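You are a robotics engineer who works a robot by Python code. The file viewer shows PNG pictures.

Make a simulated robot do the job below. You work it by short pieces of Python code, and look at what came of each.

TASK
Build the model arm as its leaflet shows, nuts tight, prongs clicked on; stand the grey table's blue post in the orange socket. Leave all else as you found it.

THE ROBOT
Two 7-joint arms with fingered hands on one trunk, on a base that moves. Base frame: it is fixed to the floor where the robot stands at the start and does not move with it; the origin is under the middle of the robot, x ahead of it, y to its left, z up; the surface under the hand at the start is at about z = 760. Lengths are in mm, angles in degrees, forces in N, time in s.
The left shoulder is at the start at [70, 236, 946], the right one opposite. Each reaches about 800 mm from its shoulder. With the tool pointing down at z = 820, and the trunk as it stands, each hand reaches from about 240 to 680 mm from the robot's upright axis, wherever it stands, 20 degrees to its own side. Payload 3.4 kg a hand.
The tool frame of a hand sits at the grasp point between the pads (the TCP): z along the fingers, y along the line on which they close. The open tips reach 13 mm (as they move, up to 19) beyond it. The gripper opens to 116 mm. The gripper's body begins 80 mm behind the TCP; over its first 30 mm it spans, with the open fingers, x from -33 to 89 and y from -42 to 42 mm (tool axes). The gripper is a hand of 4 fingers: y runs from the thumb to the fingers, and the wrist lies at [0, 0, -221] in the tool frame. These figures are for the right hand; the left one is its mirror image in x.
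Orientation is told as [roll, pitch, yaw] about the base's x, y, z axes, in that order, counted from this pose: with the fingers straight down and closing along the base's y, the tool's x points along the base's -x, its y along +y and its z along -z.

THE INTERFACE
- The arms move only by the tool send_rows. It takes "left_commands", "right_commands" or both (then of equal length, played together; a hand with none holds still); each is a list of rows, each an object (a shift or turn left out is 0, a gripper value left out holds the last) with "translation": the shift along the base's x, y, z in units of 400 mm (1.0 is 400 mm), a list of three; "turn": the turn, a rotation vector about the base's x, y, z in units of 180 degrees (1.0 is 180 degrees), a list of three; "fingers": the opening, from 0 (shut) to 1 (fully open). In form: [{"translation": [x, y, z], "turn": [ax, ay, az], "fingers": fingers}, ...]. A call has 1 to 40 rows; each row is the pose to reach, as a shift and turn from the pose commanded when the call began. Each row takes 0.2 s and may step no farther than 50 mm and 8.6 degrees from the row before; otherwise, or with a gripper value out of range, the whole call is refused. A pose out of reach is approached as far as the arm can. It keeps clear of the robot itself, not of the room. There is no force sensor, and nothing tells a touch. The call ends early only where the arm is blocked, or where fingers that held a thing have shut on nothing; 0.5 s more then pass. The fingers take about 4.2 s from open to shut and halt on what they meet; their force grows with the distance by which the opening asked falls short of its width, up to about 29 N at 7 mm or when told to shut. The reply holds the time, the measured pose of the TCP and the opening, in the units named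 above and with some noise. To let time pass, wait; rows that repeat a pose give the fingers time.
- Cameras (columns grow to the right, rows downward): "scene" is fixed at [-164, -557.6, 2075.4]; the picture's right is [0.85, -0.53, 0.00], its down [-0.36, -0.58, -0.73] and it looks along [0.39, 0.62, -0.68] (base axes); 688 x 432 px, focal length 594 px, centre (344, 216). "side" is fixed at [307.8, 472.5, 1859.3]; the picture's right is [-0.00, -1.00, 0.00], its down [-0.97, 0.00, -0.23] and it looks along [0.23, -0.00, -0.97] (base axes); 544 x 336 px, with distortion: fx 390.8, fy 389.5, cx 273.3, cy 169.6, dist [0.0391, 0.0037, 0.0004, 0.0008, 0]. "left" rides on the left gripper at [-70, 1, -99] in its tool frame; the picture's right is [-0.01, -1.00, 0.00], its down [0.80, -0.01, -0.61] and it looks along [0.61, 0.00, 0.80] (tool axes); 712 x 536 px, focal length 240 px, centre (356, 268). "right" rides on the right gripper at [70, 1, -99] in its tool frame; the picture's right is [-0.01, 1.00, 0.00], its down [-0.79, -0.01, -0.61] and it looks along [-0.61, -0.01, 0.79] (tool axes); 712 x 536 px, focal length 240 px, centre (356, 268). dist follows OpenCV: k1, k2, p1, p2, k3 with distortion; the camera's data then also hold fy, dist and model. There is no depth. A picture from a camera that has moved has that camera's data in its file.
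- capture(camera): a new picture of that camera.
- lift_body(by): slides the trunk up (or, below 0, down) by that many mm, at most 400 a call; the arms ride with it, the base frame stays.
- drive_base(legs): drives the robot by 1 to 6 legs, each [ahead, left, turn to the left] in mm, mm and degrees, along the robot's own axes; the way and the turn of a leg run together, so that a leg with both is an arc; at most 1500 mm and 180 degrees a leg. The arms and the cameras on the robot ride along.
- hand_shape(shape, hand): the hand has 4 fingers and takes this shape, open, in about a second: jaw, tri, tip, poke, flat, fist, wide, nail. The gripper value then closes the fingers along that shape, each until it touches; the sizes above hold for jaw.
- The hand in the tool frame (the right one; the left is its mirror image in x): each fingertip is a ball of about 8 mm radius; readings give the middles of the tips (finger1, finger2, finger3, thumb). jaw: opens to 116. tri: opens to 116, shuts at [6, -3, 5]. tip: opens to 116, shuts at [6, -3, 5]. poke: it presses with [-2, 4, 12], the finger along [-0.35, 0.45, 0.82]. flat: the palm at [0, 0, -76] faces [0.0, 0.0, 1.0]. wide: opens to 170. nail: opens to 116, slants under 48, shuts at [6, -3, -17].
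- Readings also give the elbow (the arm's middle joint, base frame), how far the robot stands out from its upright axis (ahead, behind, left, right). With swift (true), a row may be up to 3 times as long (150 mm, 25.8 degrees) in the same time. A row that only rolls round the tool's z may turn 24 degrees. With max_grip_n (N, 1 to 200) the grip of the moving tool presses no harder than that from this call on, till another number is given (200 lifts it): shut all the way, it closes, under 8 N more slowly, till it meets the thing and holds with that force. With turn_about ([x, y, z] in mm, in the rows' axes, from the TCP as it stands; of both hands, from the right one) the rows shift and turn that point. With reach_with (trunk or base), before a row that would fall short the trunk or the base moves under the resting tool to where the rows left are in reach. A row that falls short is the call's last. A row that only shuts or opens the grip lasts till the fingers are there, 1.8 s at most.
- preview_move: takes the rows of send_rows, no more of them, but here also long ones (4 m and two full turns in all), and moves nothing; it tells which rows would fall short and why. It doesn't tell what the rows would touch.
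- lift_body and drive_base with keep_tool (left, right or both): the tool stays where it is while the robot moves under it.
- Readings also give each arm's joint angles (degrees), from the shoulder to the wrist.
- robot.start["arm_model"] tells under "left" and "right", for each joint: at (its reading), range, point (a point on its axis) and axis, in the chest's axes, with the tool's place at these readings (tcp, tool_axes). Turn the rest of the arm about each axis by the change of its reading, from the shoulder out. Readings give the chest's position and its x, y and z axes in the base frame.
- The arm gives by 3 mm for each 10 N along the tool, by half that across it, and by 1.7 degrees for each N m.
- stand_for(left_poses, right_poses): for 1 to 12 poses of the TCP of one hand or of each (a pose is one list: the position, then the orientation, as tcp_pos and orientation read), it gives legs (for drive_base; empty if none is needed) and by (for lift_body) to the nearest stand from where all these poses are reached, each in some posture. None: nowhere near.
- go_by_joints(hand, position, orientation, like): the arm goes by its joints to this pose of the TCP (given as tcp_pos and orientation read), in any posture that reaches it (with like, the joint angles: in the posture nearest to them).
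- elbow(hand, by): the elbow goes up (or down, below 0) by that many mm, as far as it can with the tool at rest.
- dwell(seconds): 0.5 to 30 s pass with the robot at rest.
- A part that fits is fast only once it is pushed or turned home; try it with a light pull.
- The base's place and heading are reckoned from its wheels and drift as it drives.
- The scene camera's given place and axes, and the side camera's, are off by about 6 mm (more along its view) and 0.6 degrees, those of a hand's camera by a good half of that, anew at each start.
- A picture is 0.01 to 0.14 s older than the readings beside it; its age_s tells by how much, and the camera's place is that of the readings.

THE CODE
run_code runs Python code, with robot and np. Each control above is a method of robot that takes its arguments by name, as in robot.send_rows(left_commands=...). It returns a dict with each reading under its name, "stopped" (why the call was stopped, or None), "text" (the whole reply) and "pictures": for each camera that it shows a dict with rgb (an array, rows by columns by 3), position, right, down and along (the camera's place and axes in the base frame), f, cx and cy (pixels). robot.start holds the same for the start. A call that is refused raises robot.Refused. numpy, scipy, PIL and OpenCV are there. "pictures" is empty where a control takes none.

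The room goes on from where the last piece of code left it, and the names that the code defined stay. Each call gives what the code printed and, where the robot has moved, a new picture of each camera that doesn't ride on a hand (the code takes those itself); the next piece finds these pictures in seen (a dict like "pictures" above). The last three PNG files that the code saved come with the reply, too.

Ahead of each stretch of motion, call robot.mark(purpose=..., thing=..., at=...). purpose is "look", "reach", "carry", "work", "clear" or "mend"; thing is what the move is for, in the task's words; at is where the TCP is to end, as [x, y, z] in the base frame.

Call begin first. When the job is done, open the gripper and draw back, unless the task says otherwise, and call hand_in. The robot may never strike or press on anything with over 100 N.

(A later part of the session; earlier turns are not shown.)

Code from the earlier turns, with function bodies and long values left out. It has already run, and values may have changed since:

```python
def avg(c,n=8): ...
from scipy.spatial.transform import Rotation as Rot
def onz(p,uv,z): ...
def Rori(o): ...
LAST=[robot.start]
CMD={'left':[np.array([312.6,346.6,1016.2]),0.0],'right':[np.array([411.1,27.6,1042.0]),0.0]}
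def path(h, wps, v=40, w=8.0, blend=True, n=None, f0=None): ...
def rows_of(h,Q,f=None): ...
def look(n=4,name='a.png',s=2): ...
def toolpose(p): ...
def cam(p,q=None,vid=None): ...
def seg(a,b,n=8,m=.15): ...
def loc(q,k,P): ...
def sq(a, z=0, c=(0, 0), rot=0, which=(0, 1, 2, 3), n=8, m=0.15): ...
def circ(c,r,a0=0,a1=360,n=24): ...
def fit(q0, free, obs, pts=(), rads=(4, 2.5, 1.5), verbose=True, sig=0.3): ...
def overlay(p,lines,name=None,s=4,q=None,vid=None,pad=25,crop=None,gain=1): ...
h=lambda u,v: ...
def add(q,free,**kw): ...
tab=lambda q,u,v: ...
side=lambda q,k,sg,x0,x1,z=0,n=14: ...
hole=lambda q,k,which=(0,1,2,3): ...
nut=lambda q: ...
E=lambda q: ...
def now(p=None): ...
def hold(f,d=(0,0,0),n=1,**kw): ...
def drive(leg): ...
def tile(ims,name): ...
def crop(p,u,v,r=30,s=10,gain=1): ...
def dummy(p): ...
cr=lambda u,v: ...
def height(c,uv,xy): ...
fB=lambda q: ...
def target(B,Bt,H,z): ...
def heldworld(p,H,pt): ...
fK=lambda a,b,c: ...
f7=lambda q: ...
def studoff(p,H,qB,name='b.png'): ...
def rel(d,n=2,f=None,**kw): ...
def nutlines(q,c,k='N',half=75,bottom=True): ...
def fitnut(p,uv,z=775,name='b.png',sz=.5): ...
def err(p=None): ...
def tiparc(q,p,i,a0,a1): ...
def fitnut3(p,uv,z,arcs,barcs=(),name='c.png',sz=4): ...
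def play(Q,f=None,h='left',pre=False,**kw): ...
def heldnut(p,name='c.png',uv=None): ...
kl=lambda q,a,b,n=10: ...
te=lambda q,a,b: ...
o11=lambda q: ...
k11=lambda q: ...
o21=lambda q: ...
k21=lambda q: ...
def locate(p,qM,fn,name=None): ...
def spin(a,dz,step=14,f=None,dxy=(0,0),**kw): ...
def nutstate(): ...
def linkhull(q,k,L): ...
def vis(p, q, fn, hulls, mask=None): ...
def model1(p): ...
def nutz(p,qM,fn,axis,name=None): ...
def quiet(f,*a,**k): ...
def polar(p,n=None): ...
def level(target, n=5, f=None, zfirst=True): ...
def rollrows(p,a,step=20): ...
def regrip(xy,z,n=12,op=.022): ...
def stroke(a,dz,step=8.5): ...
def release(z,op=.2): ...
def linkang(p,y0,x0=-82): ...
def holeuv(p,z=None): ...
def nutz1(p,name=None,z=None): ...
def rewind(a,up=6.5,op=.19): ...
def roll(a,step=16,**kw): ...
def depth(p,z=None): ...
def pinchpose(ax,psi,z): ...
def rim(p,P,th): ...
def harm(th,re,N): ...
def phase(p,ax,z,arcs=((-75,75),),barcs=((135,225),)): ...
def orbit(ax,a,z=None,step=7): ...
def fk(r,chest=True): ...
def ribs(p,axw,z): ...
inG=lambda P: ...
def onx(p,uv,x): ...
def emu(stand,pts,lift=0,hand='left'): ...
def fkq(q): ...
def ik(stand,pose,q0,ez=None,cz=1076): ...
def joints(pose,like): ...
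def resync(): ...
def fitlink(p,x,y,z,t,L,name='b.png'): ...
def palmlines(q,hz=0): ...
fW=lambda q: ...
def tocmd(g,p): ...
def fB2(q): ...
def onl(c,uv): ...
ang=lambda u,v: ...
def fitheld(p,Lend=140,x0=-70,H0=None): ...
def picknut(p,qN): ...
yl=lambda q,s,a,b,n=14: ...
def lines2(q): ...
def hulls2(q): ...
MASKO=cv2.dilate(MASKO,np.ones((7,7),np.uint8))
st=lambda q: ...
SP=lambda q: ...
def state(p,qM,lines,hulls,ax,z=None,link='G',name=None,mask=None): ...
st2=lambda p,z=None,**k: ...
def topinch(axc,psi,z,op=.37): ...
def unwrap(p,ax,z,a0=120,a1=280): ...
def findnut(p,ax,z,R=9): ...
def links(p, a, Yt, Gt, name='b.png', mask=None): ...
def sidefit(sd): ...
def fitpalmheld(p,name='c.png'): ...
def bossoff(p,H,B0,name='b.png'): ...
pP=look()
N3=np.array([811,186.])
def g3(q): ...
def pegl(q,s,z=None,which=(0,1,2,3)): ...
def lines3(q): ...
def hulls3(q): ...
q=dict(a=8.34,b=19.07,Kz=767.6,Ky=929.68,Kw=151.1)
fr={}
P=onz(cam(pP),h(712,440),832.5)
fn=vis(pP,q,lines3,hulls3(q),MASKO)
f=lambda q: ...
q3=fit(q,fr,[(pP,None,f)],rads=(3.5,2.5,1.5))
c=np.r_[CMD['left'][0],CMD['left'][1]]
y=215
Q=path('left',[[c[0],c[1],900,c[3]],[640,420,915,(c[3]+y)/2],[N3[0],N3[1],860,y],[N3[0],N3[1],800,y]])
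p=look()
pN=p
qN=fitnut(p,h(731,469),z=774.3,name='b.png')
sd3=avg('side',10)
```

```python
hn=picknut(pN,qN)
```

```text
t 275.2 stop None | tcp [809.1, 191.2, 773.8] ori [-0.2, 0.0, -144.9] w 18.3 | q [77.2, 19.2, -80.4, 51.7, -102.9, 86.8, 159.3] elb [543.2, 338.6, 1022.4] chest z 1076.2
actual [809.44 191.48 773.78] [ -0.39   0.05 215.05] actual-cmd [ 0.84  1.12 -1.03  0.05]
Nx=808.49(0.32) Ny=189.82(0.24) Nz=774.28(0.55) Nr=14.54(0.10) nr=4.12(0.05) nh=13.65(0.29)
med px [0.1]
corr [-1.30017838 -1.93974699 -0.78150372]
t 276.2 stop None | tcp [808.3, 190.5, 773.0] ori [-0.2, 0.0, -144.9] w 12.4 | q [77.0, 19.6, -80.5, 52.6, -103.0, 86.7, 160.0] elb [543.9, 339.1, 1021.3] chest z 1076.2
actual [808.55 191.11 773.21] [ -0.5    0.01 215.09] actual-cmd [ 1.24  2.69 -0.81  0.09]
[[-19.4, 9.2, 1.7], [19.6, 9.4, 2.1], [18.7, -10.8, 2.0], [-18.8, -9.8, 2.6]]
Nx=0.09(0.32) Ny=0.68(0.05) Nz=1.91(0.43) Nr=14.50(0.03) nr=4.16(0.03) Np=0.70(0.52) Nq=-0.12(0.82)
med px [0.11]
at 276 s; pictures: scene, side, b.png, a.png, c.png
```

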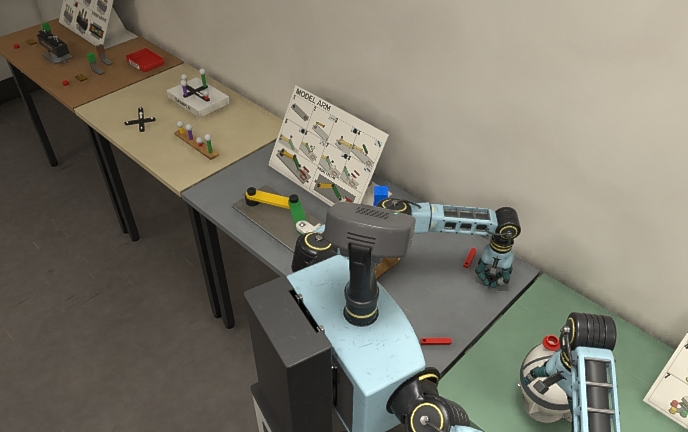

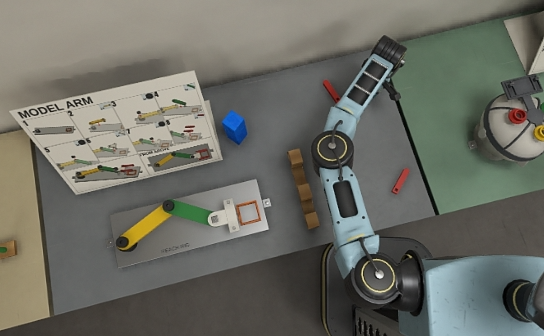

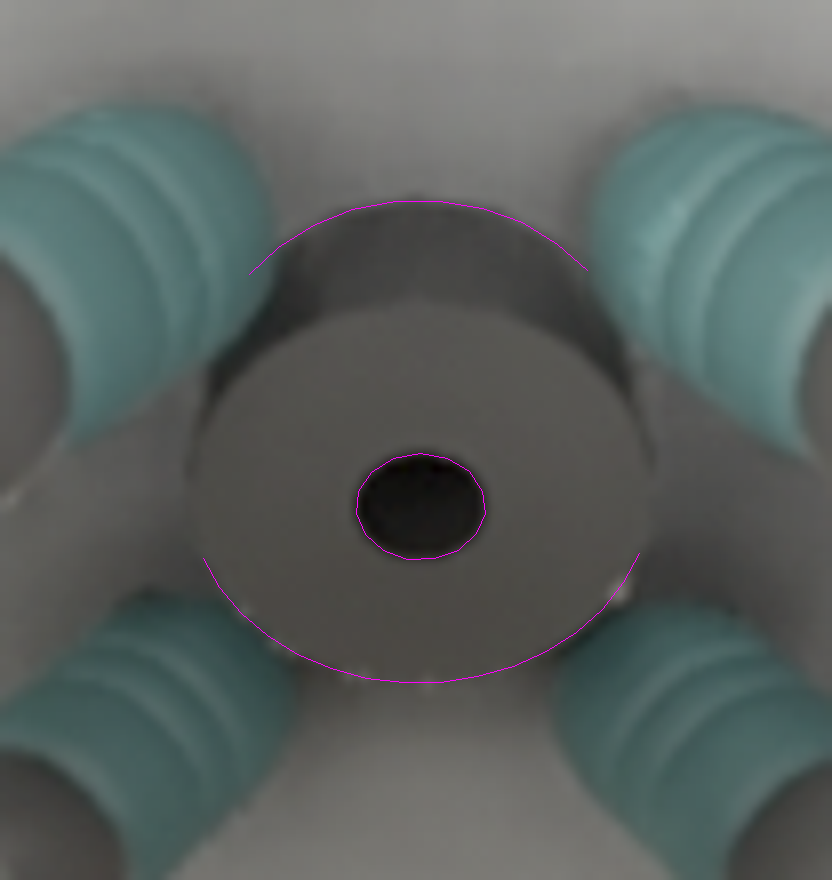

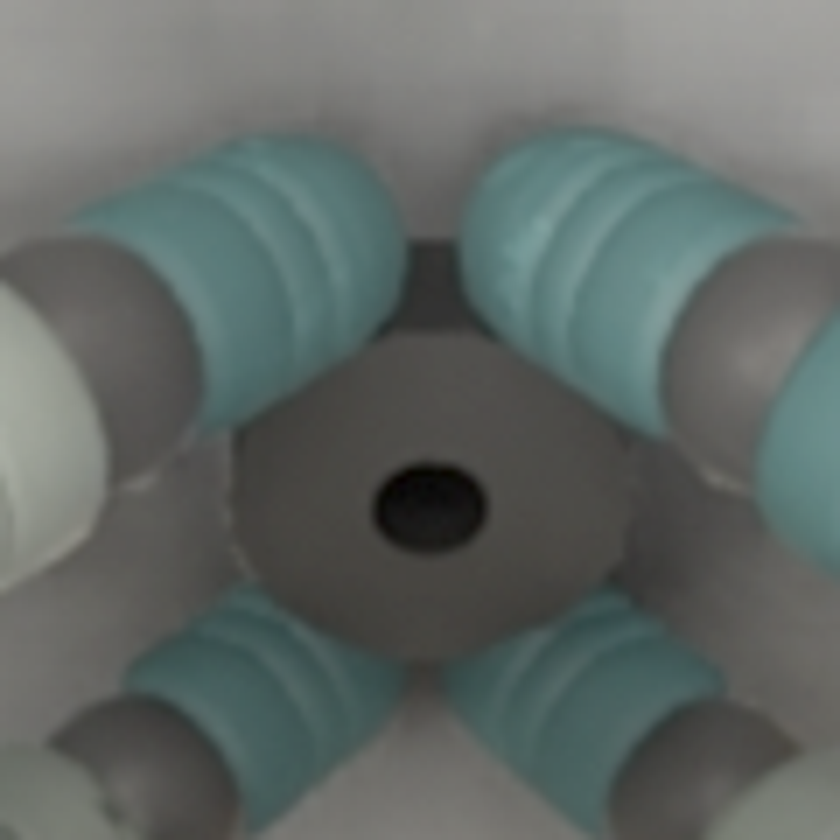

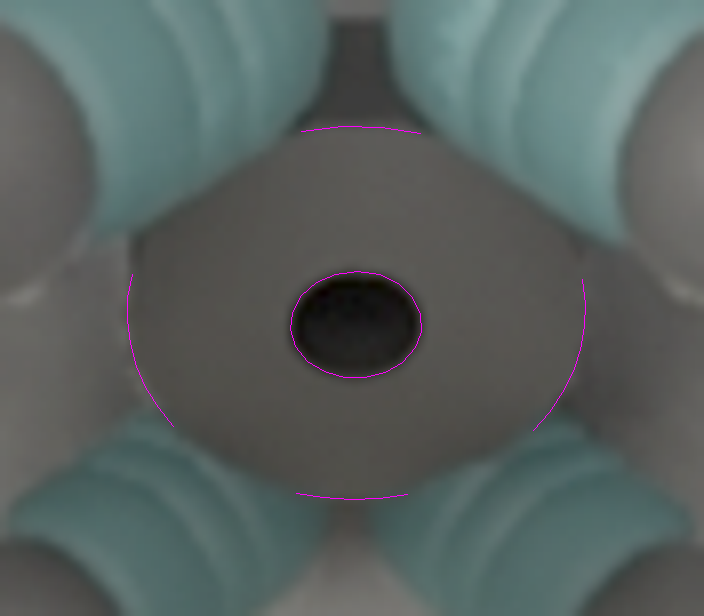

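```python
c=np.r_[CMD['left'][0],CMD['left'][1]]; AX3=np.array([429.5,625.0]); y=250
Q=path('left',[[c[0],c[1],860,c[3]],[600,410,905,230],[AX3[0]-.6,AX3[1]-1,900,y],[AX3[0]-.6,AX3[1]-1,862,y]],v=38)
Q=np.r_[[c+[0,0,4,0]],Q]
robot.mark(purpose="carry",thing="nut 3",at=[429.5,625,850])
r=play(Q,pre=True); print([l for l in r['text'].split('\n') if 'allow' in l]); e=err(); p=look(); hn=heldnut(p)
```

```text
t 282.1 stop None | tcp [430.2, 625.8, 863.0] ori [0.0, 0.0, -110.2] w 11.9 | q [101.8, 128.4, -93.7, 112.2, -94.7, 97.9, 145.9] elb [144.4, 521.2, 1047.8] chest z 1076.5
["left joints allow a turn about the tool's z of: [310.0, -20.0]"]
actual [430.43 625.45 862.95] [ -0.04  -0.08 249.84] actual-cmd [ 1.53  1.45  0.95 -0.16]
Nx=-0.14(0.29) Ny=0.59(0.05) Nz=1.89(0.40) Nr=14.50(0.03) nr=4.17(0.03) Np=0.51(0.47) Nq=-0.57(0.75)
med px [0.12]
at 282 s; pictures: scene, side, a.png, c.png
```

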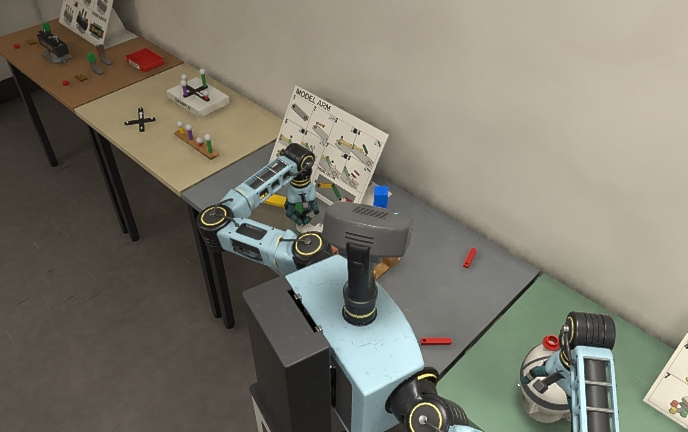

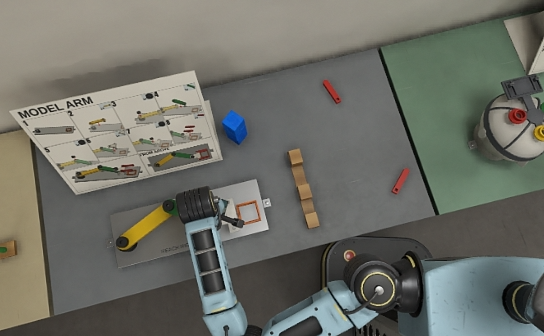

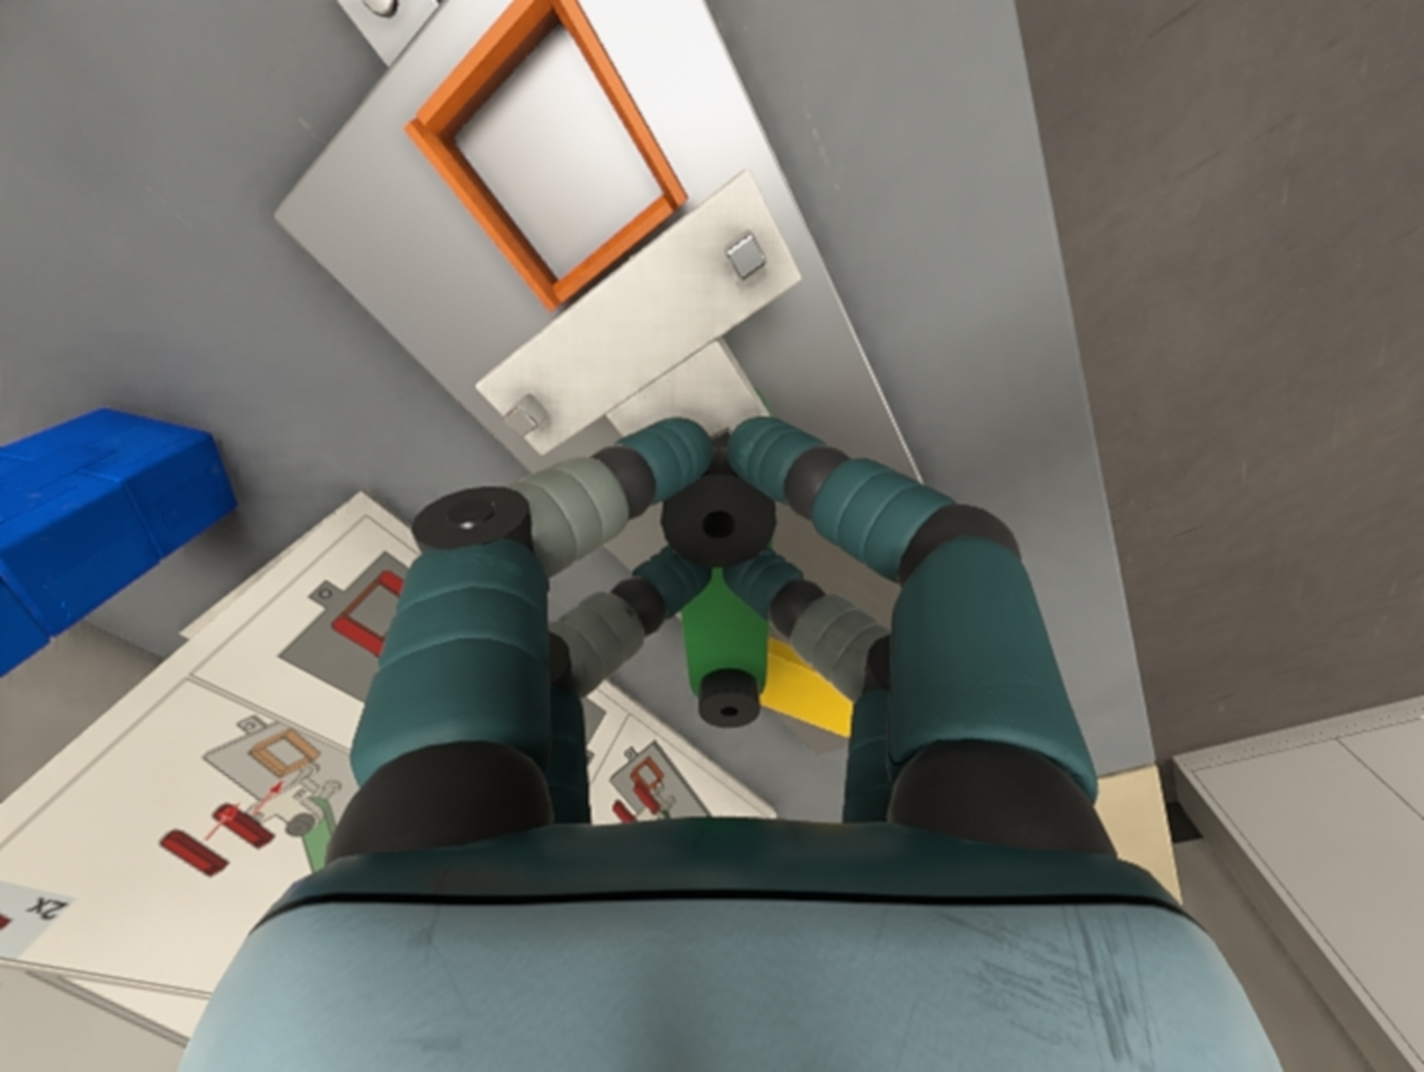

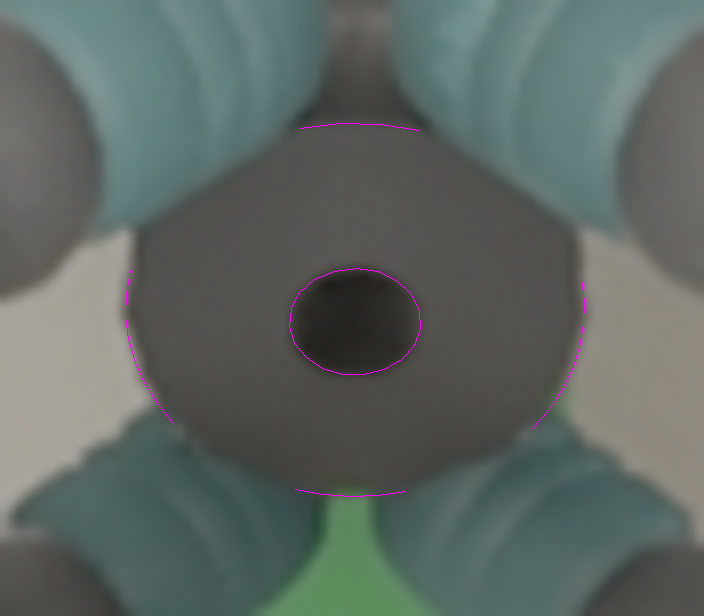

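```python
def palm_top(q):
    L=[seg([q['c1'],-42,0],[q['c1'],-30,0],5,0),seg([q['c1'],24,0],[q['c1'],42,0],6,0)]
    for s in (1,-1): L+=[seg([20 if s>0 else 15,s*q['b'],0],[29,s*q['b'],0],4,0),seg([q['c0'],s*21,0],[q['c0'],s*44,0]),seg([32,s*q['cw'],0],[56,s*q['cw'],0])]
    return [loc(q,'W',l) for l in L]
def locpalm(p,q0,name='b.png',lines=palm_top):
    q={k:q0[k] for k in ('a','b','c0','c1','cw','Wx','Wy','Wz','Wt')}
    q=fit(q,dict(Wx=3,Wy=3,Wz=2,Wt=2),[(p,None,lines)],rads=(4,2.5,1.3))
    if name: overlay(p,lines(q),name,s=7)
    return q
def nutoff(p,q0,name='b.png'):
    q=locpalm(p,q0,name); n=quiet(heldnut,p,None); t,R=toolpose(p)
    Rn=Rot.from_euler('yx',[n['Np']*.7,n['Nq']*.7],degrees=True).as_matrix(); b=t+R@Rori([0,0,180]).T@(np.array([n['Nx'],n['Ny'],n['Nz']])+Rn@[0,0,-14.3])
    S=loc(q,'W',[0,-.3,0]); print('in hand',np.round([n[k] for k in ('Nx','Ny','Nz','Np','Nq')],2),'stud - nut bottom',(S-b).round(2),'tcp over palm',round(t[2]-q['Wz'],2)); return S-b,q
d,q=nutoff(p,q3)
qs_=dict(q3); 
overlay(pP,[loc(q3,'W',l) for l in sq(8.34)+sq(7.9,z=-.9,c=(0,-.3))+[circ([0,-.3,9.7],3.07)]],'c.png',s=20,pad=8,gain=1.5)
```

```text
Wx=429.82(0.06) Wy=625.09(0.05) Wz=832.44(0.14) Wt=-76.40(0.06)
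med px [0.11]
in hand [-0.14  0.59  1.89  0.51 -0.57] stud - nut bottom [ -0.56  -0.02 -18.06] tcp over palm 30.46
at 282 s; pictures: b.png, c.png
```

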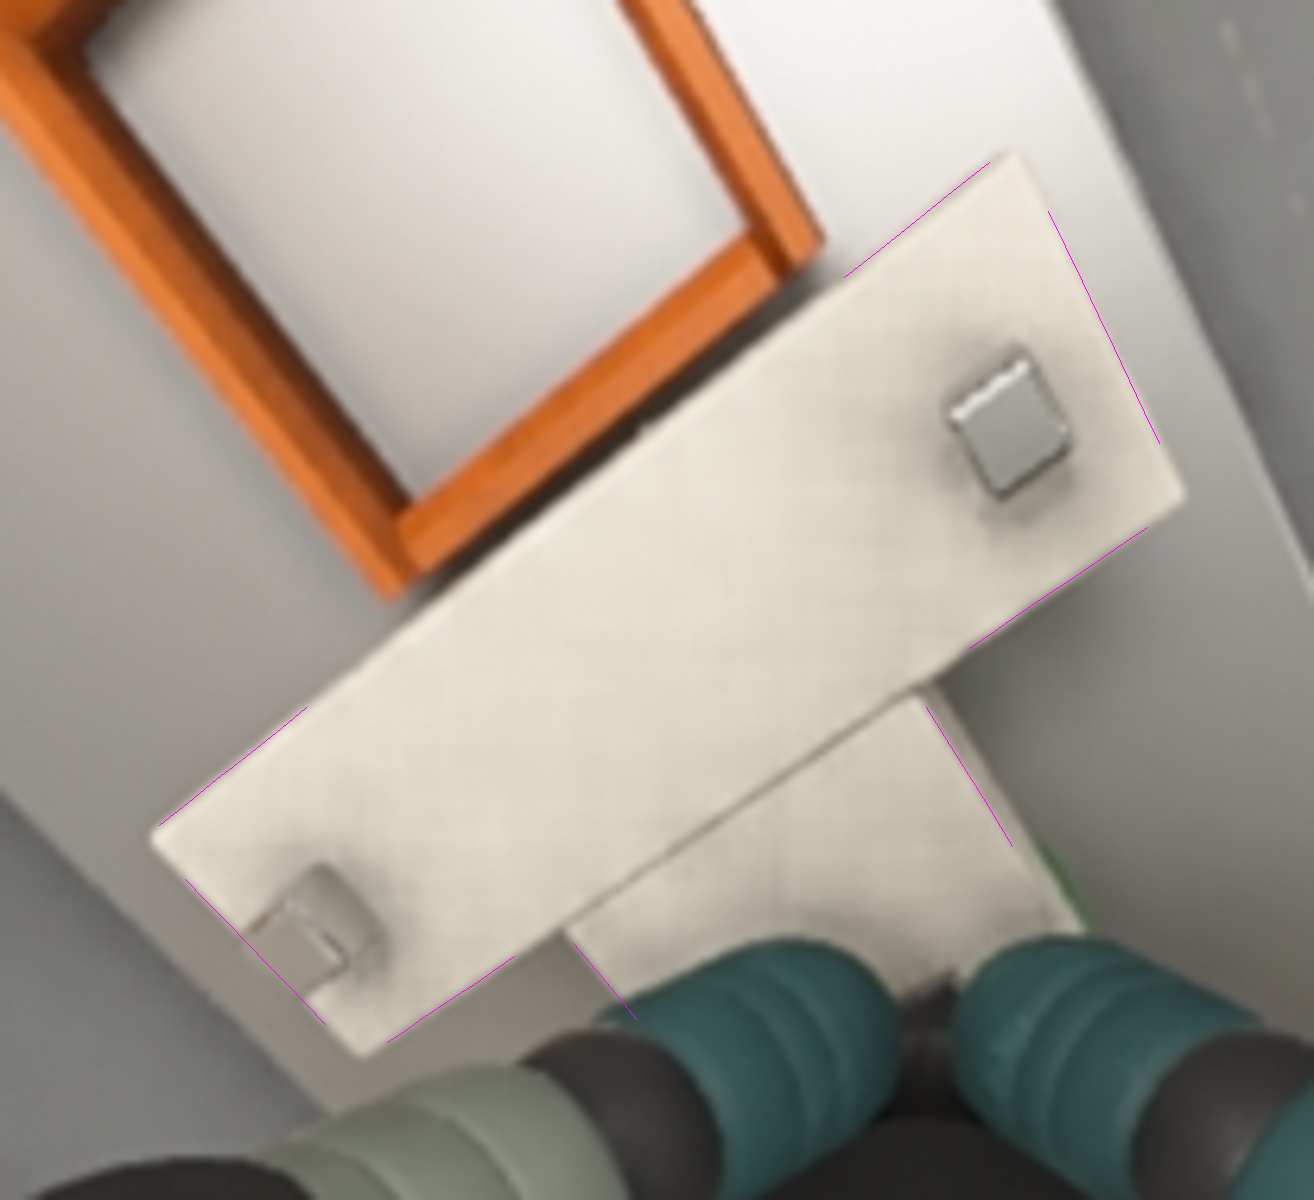

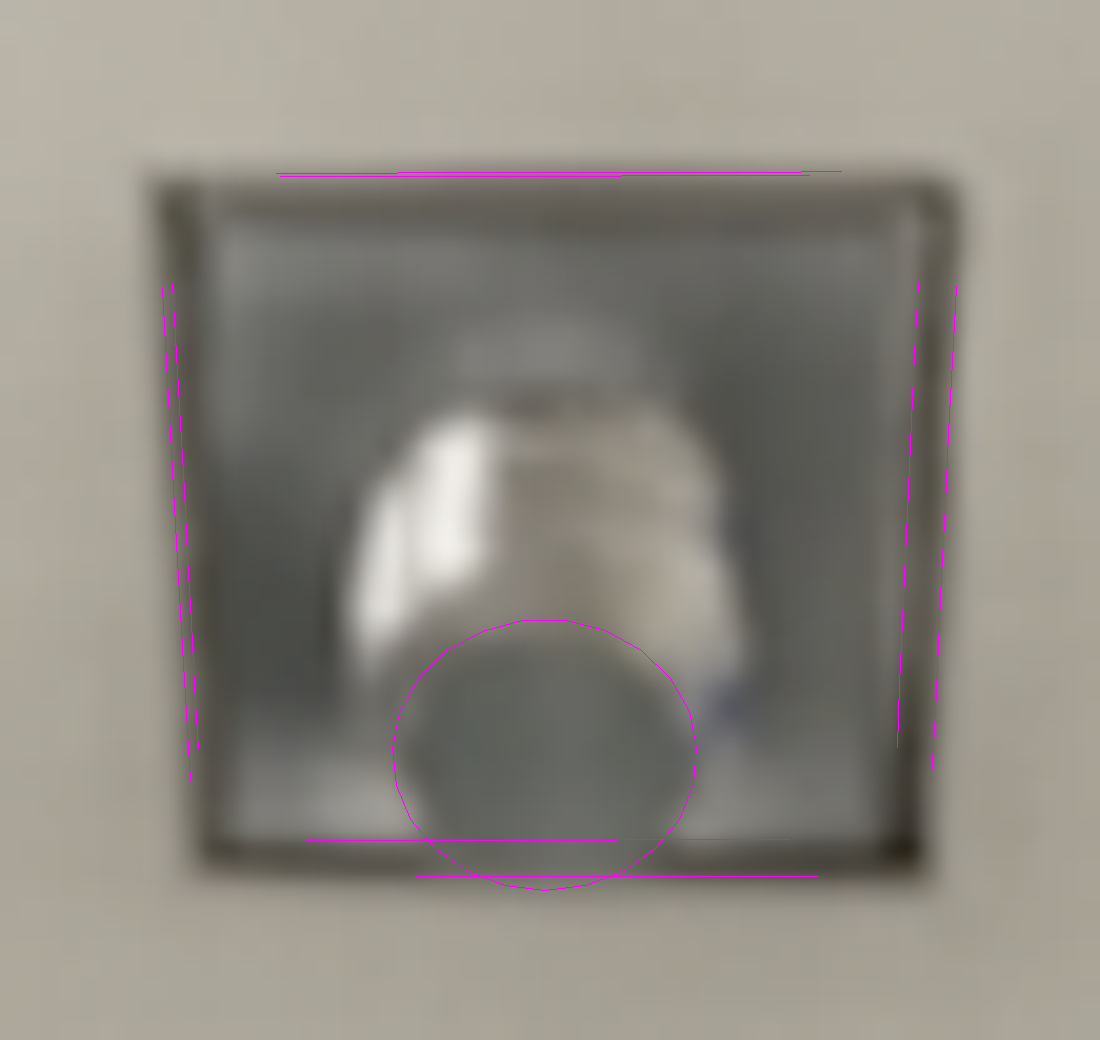

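```python
qP=dict(q3); qP.update({k:q[k] for k in ('Wx','Wy','Wz','Wt')})
rel([-.6,0,-6.3,15],3); e=err(); p=look(name=None); d,q=nutoff(p,qP)
if np.hypot(*d[:2])<1.6:
    c=np.r_[CMD['left'][0],CMD['left'][1]]; dz=d[2]+5.8-1.2
    play([c+[d[0],d[1],dz*k,0] for k in (.12,.4,.7,1)]); e=err(); p=look(name=None); d,q=nutoff(p,qP); print(LAST[-1]['left_fingertips'])
```

```text
t 283.2 stop None | tcp [428.8, 624.0, 855.7] ori [-0.2, -0.1, -95.2] w 11.9 | q [100.9, 128.5, -94.5, 112.0, -94.7, 96.4, 160.8] elb [144.9, 522.6, 1047.6] chest z 1076.5
actual [428.55 624.21 856.05] [ -0.26  -0.17 264.8 ] actual-cmd [ 0.25  0.21  0.35 -0.2 ]
Wx=427.98(0.05) Wy=624.37(0.04) Wz=832.96(0.11) Wt=-76.45(0.05)
med px [0.16]
in hand [0.14 0.7  1.51 0.9  0.47] stud - nut bottom [  0.22  -0.14 -10.66] tcp over palm 23.44
t 284.3 stop None | tcp [428.8, 625.4, 848.7] ori [-0.1, -0.1, -95.3] w 11.8 | q [102.4, 128.8, -96.2, 112.1, -95.8, 96.2, 160.5] elb [143.5, 520.2, 1042.3] chest z 1076.5
actual [428.92 625.7  849.16] [ -0.26  -0.23 264.68] actual-cmd [ 0.41  1.84 -0.48 -0.32]
Wx=428.78(0.05) Wy=625.95(0.04) Wz=832.54(0.10) Wt=-76.52(0.05)
med px [0.16]
in hand [0.21 0.53 1.83 0.19 0.14] stud - nut bottom [ 0.03 -0.3  -4.61] tcp over palm 17.08
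[[-19.7, 9.2, 3.7], [19.0, 9.1, 3.6], [18.7, -10.8, 2.0], [-18.8, -9.8, 2.6]]
at 284 s; pictures: scene, side, b.png
```

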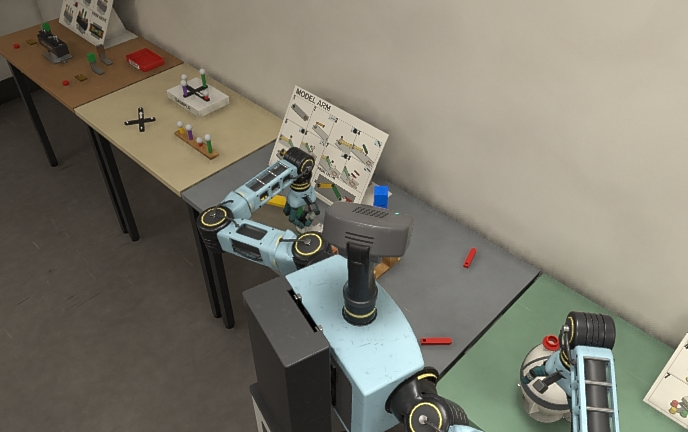

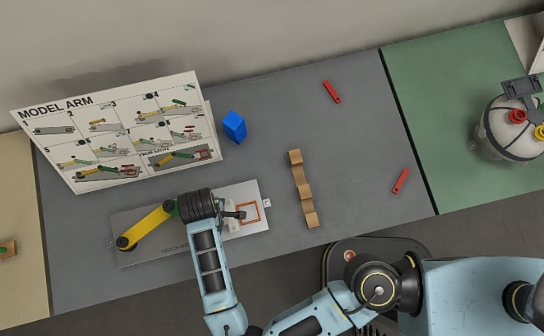

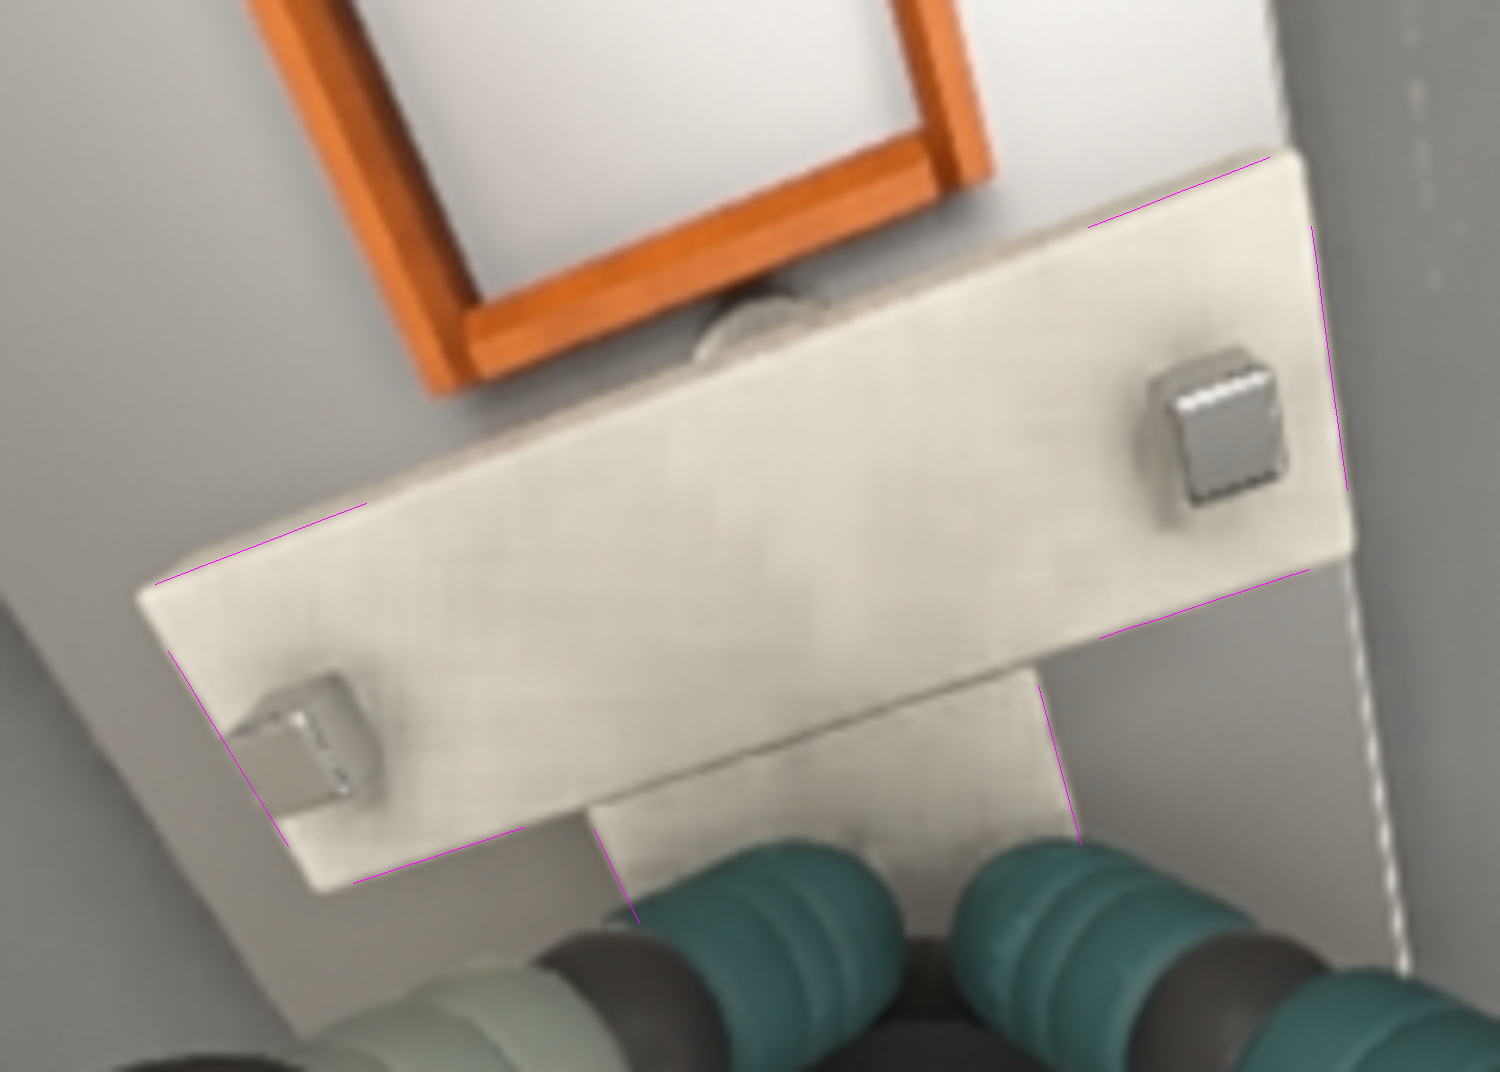

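```python
robot.mark(purpose="work",thing="nut 3 (screw it down)",at=[429,625,848])
c=np.r_[CMD['left'][0],CMD['left'][1]]; c1=c+[0,0,-1.3,-8]
Q=np.r_[[c+[0,0,-.8,-2],c1],rollrows(c1,-316,16)]
r=play(Q,pre=True,max_grip_n=10); p=nutstate()
```

```text
t 289.6 stop None | tcp [428.4, 625.8, 846.9] ori [-0.1, 0.1, -58.9] w 9.7 | q [94.4, 128.4, -93.1, 112.0, -92.5, 91.4, -162.8] elb [139.8, 525.5, 1063.9] chest z 1076.8
actual [428.91 625.81 847.52] [ -0.19   0.12 -58.93] actual-cmd [ 0.39  1.94 -0.82  0.07]
Nx=0.46(0.29) Ny=0.39(0.04) Nz=1.67(0.39) Nr=14.50(0.03) nr=4.17(0.03) Np=1.39(0.58) Nq=0.57(0.77)
med px [0.1]
nut top 849.19 tips [[-18.6, 8.1, 2.6], [19.0, 7.4, 2.3], [18.9, -8.4, 2.7], [-19.1, -7.4, 1.7]]
at 290 s; pictures: scene, side, a.png, c.png
```

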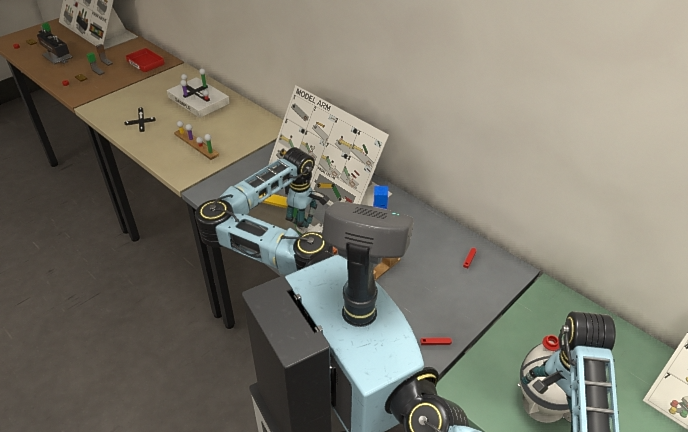

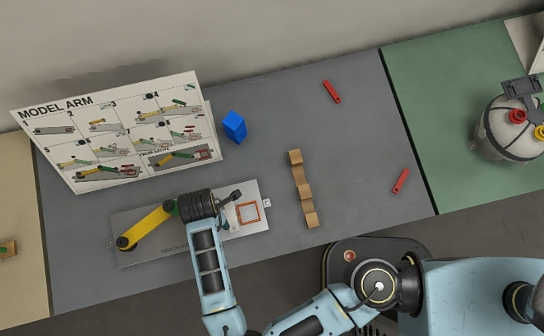

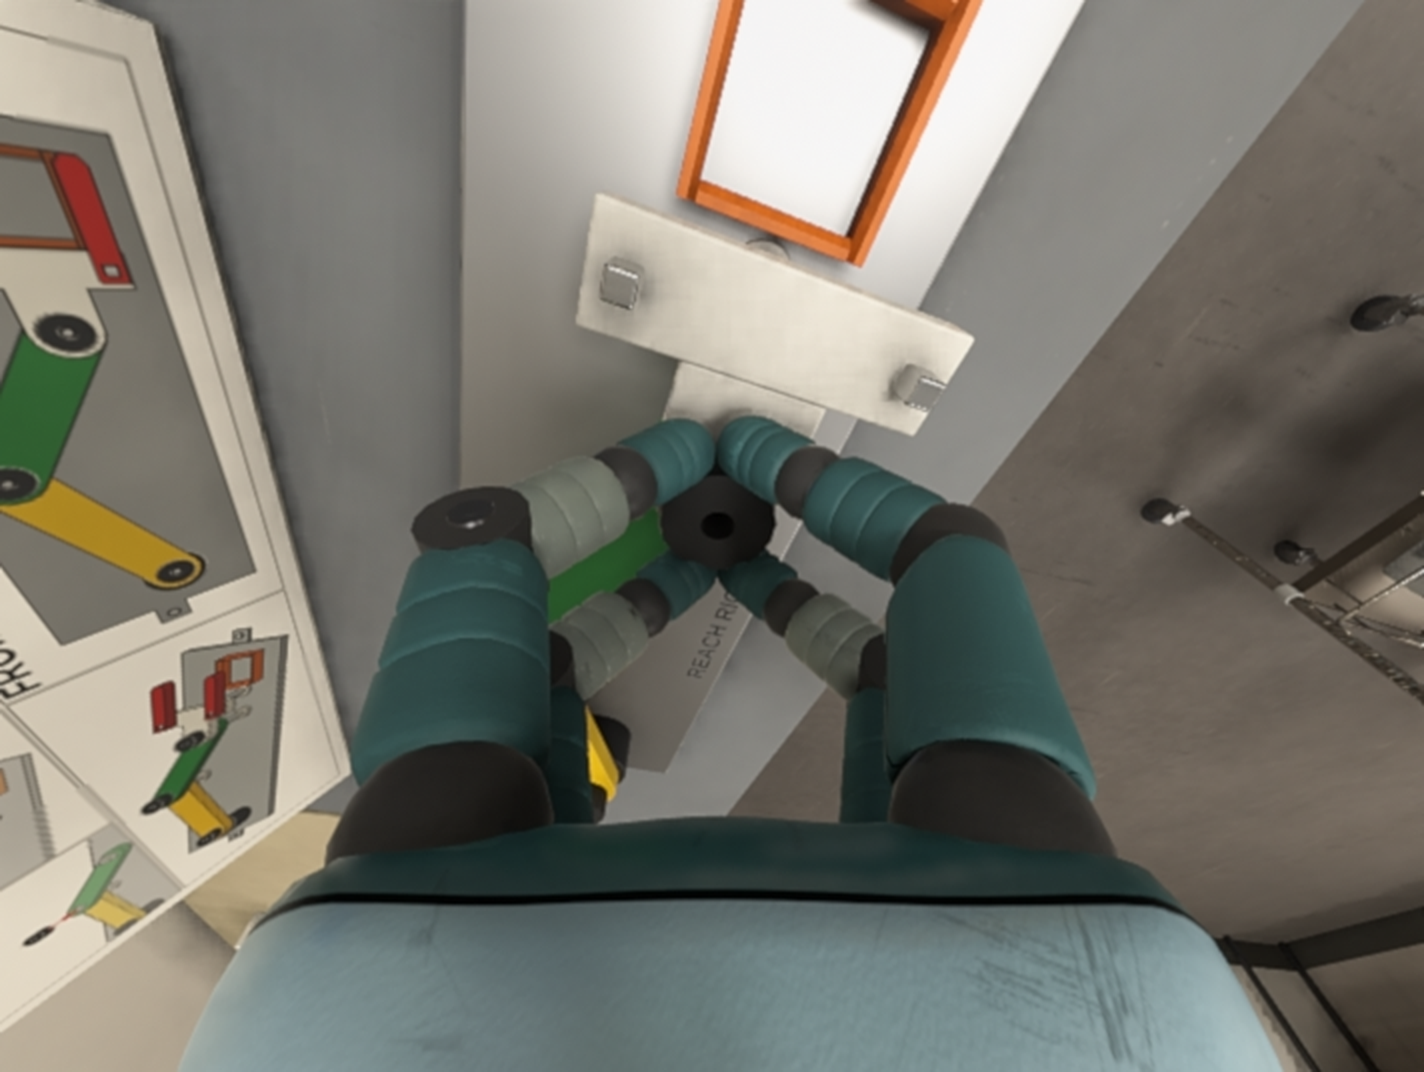

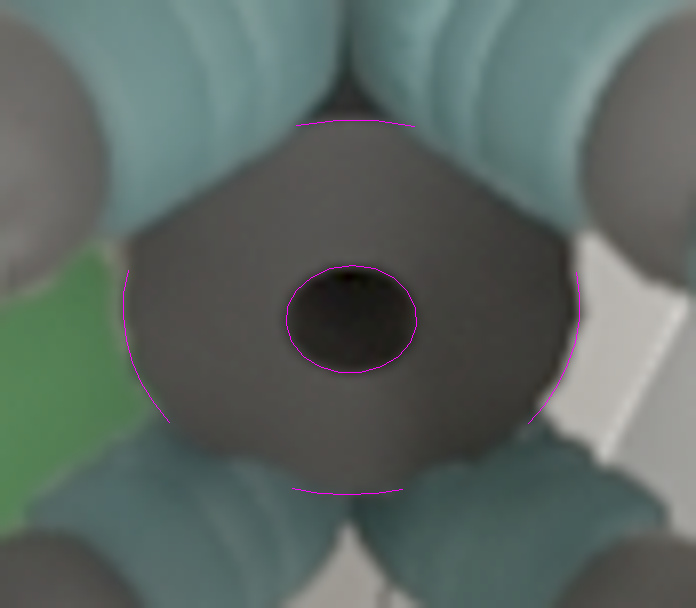

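```python
def meas3(zt):
    e=err(); p=look(name=None); q=locpalm(p,qP,None); uv=holeuv(p,zt); S=loc(q,'W',[0,-.3,0]); z=height(cam(p),uv,S[:2]); t,R=toolpose(p)
    d=depth(p,zt); print('depth',d,'nut top over palm',round(z-q['Wz'],2),'stud - tcp',(S-t).round(2)); tile([crop(p,358,250,40,8,2.0)],'c.png'); return d,S-t,p
r=rewind(324); d,o,p=meas3(850)
```

```text
t 294.6 stop None | tcp [429.8, 625.2, 852.9] ori [-0.1, 0.0, -94.9] w 20.5 | q [100.5, 128.4, -94.5, 112.1, -94.6, 95.9, 161.2] elb [139.7, 523.6, 1045.6] chest z 1076.5
actual [429.87 624.8  853.88] [ -0.14  -0.12 265.02] actual-cmd [ 1.36  0.94 -0.96  0.02]
Wx=428.92(0.05) Wy=624.52(0.04) Wz=833.09(0.11) Wt=-76.52(0.06)
med px [0.19]
depth 8.86 nut top over palm 18.46 stud - tcp [ -1.32   0.05 -21.76]
at 295 s; pictures: scene, side, c.png
```

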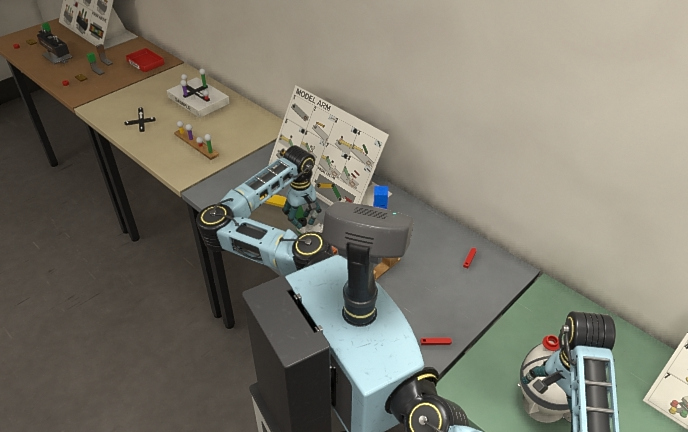

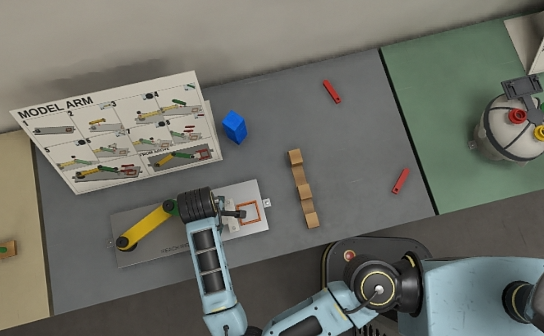

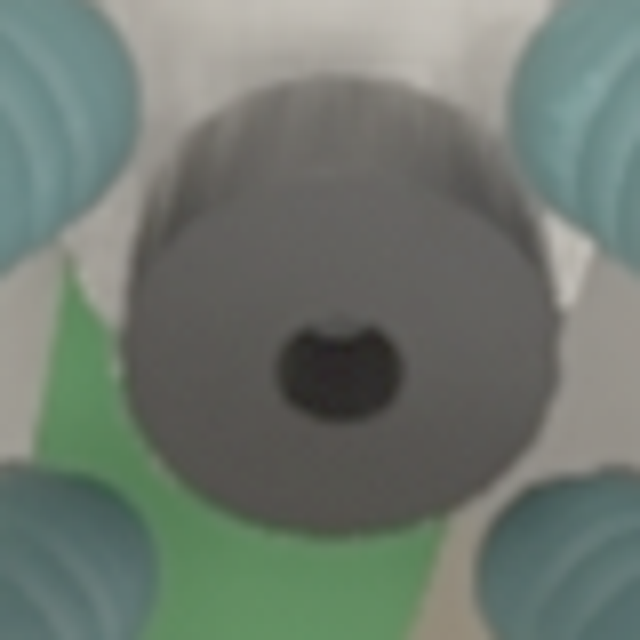

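```python
xy3=np.array([428.1,623.9]); dprev=d
for zt in (849.3,848.2,847.1):
    regrip(xy3,848.8,n=12); r=roll(-324); assert not r['stopped']; p=nutstate()
    if zt<847.5: break
    r=rewind(324); assert not r['stopped']; d,o,p=meas3(zt)
    if d>dprev-.8: break
    dprev=d
print('depth',depth(p)); d,q=nutoff(p,qP)
```

```text
t 297.0 stop None | tcp [429.2, 625.5, 848.4] ori [0.0, 0.0, -95.0] w 5.8 | q [100.2, 128.7, -95.5, 112.1, -95.0, 94.7, 160.9] elb [142.2, 525.5, 1044.1] chest z 1076.5
t 302.0 stop None | tcp [428.8, 625.4, 848.7] ori [0.1, 0.1, -59.1] w 2.1 | q [94.3, 128.6, -93.2, 112.4, -92.6, 91.0, -162.9] elb [137.8, 523.7, 1062.6] chest z 1077.4
actual [428.79 625.85 848.53] [  0.04   0.06 -59.19] actual-cmd [ 0.69  1.95 -0.27 -0.19]
Nx=0.08(0.30) Ny=0.23(0.05) Nz=1.43(0.41) Nr=14.50(0.03) nr=4.17(0.03) Np=0.64(0.52) Nq=-0.13(0.74)
med px [0.13]
nut top 849.97 tips [[-18.9, 9.8, 5.5], [19.0, 7.3, 4.7], [19.6, -8.8, 5.0], [-18.7, -9.6, 4.7]]
t 306.8 stop None | tcp [428.2, 626.0, 854.6] ori [-0.3, -0.1, -94.8] w 21.6 | q [98.5, 128.4, -93.6, 111.9, -93.7, 95.1, 161.1] elb [140.6, 523.4, 1052.0] chest z 1077.1
actual [428.56 626.04 855.08] [ -0.31  -0.04 265.15] actual-cmd [ 0.46  2.14 -0.22  0.15]
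Wx=429.22(0.05) Wy=625.58(0.04) Wz=832.64(0.11) Wt=-76.44(0.05)
med px [0.15]
depth 7.96 nut top over palm 17.47 stud - tcp [  0.01  -0.56 -22.91]
t 308.4 stop None | tcp [428.9, 625.8, 849.0] ori [-0.1, -0.2, -95.0] w 12.0 | q [98.3, 128.6, -94.5, 112.0, -93.9, 93.9, 160.8] elb [142.6, 525.3, 1053.2] chest z 1077.1
t 313.4 stop None | tcp [429.1, 625.6, 848.6] ori [0.1, -0.2, -59.2] w 6.5 | q [92.3, 128.5, -92.0, 112.1, -91.4, 90.1, -163.2] elb [138.1, 520.8, 1067.0] chest z 1076.8
actual [429.38 625.44 848.96] [  0.07  -0.23 -59.18] actual-cmd [ 1.28  1.54  0.16 -0.18]
Nx=0.25(0.31) Ny=0.97(0.05) Nz=-1.15(0.42) Nr=14.50(0.03) nr=4.17(0.03) Np=-0.33(0.68) Nq=0.11(0.79)
med px [0.12]
nut top 847.81 tips [[-18.1, 7.0, 3.9], [18.8, 7.3, 3.1], [18.1, -7.3, 3.2], [-18.1, -8.4, 2.8]]
t 318.4 stop None | tcp [429.5, 626.0, 855.6] ori [0.0, -0.2, -95.0] w 22.1 | q [97.3, 128.4, -92.7, 111.9, -93.0, 94.5, 161.0] elb [141.9, 525.0, 1053.4] chest z 1075.4
actual [429.57 626.38 856.13] [ -0.08  -0.19 265.02] actual-cmd [1.47 2.48 0.83 0.02]
Wx=429.48(0.05) Wy=625.99(0.04) Wz=833.50(0.11) Wt=-76.44(0.06)
med px [0.11]
depth 6.96 nut top over palm 16.18 stud - tcp [ -0.45  -0.85 -23.17]
t 320.0 stop None | tcp [428.4, 625.8, 849.3] ori [0.0, -0.2, -95.1] w 10.4 | q [97.0, 128.5, -93.7, 112.1, -93.3, 93.3, 160.9] elb [139.3, 521.9, 1053.2] chest z 1075.4
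t 325.0 stop None | tcp [429.1, 626.2, 848.0] ori [0.0, -0.1, -59.2] w 7.1 | q [91.6, 128.3, -91.6, 112.0, -90.9, 90.0, -163.1] elb [140.6, 525.0, 1071.0] chest z 1075.8
actual [428.96 626.19 849.03] [ -0.09  -0.11 -59.26] actual-cmd [ 0.86  2.29  0.23 -0.26]
Nx=0.13(0.31) Ny=0.77(0.05) Nz=-2.38(0.43) Nr=14.50(0.03) nr=4.19(0.04) Np=-0.46(0.78) Nq=0.69(0.78)
med px [0.15]
nut top 846.65 tips [[-18.3, 7.7, 3.0], [19.0, 6.1, 3.1], [18.4, -7.8, 3.4], [-19.6, -7.9, 2.5]]
depth 9.67
Wx=428.61(0.05) Wy=625.57(0.04) Wz=833.31(0.12) Wt=-76.50(0.05)
med px [0.21]
in hand [ 0.13  0.77 -2.38 -0.46  0.69] stud - nut bottom [ 0.38 -0.37 -0.08] tcp over palm 16.76
at 325 s; pictures: scene, side, a.png, c.png, b.png
```

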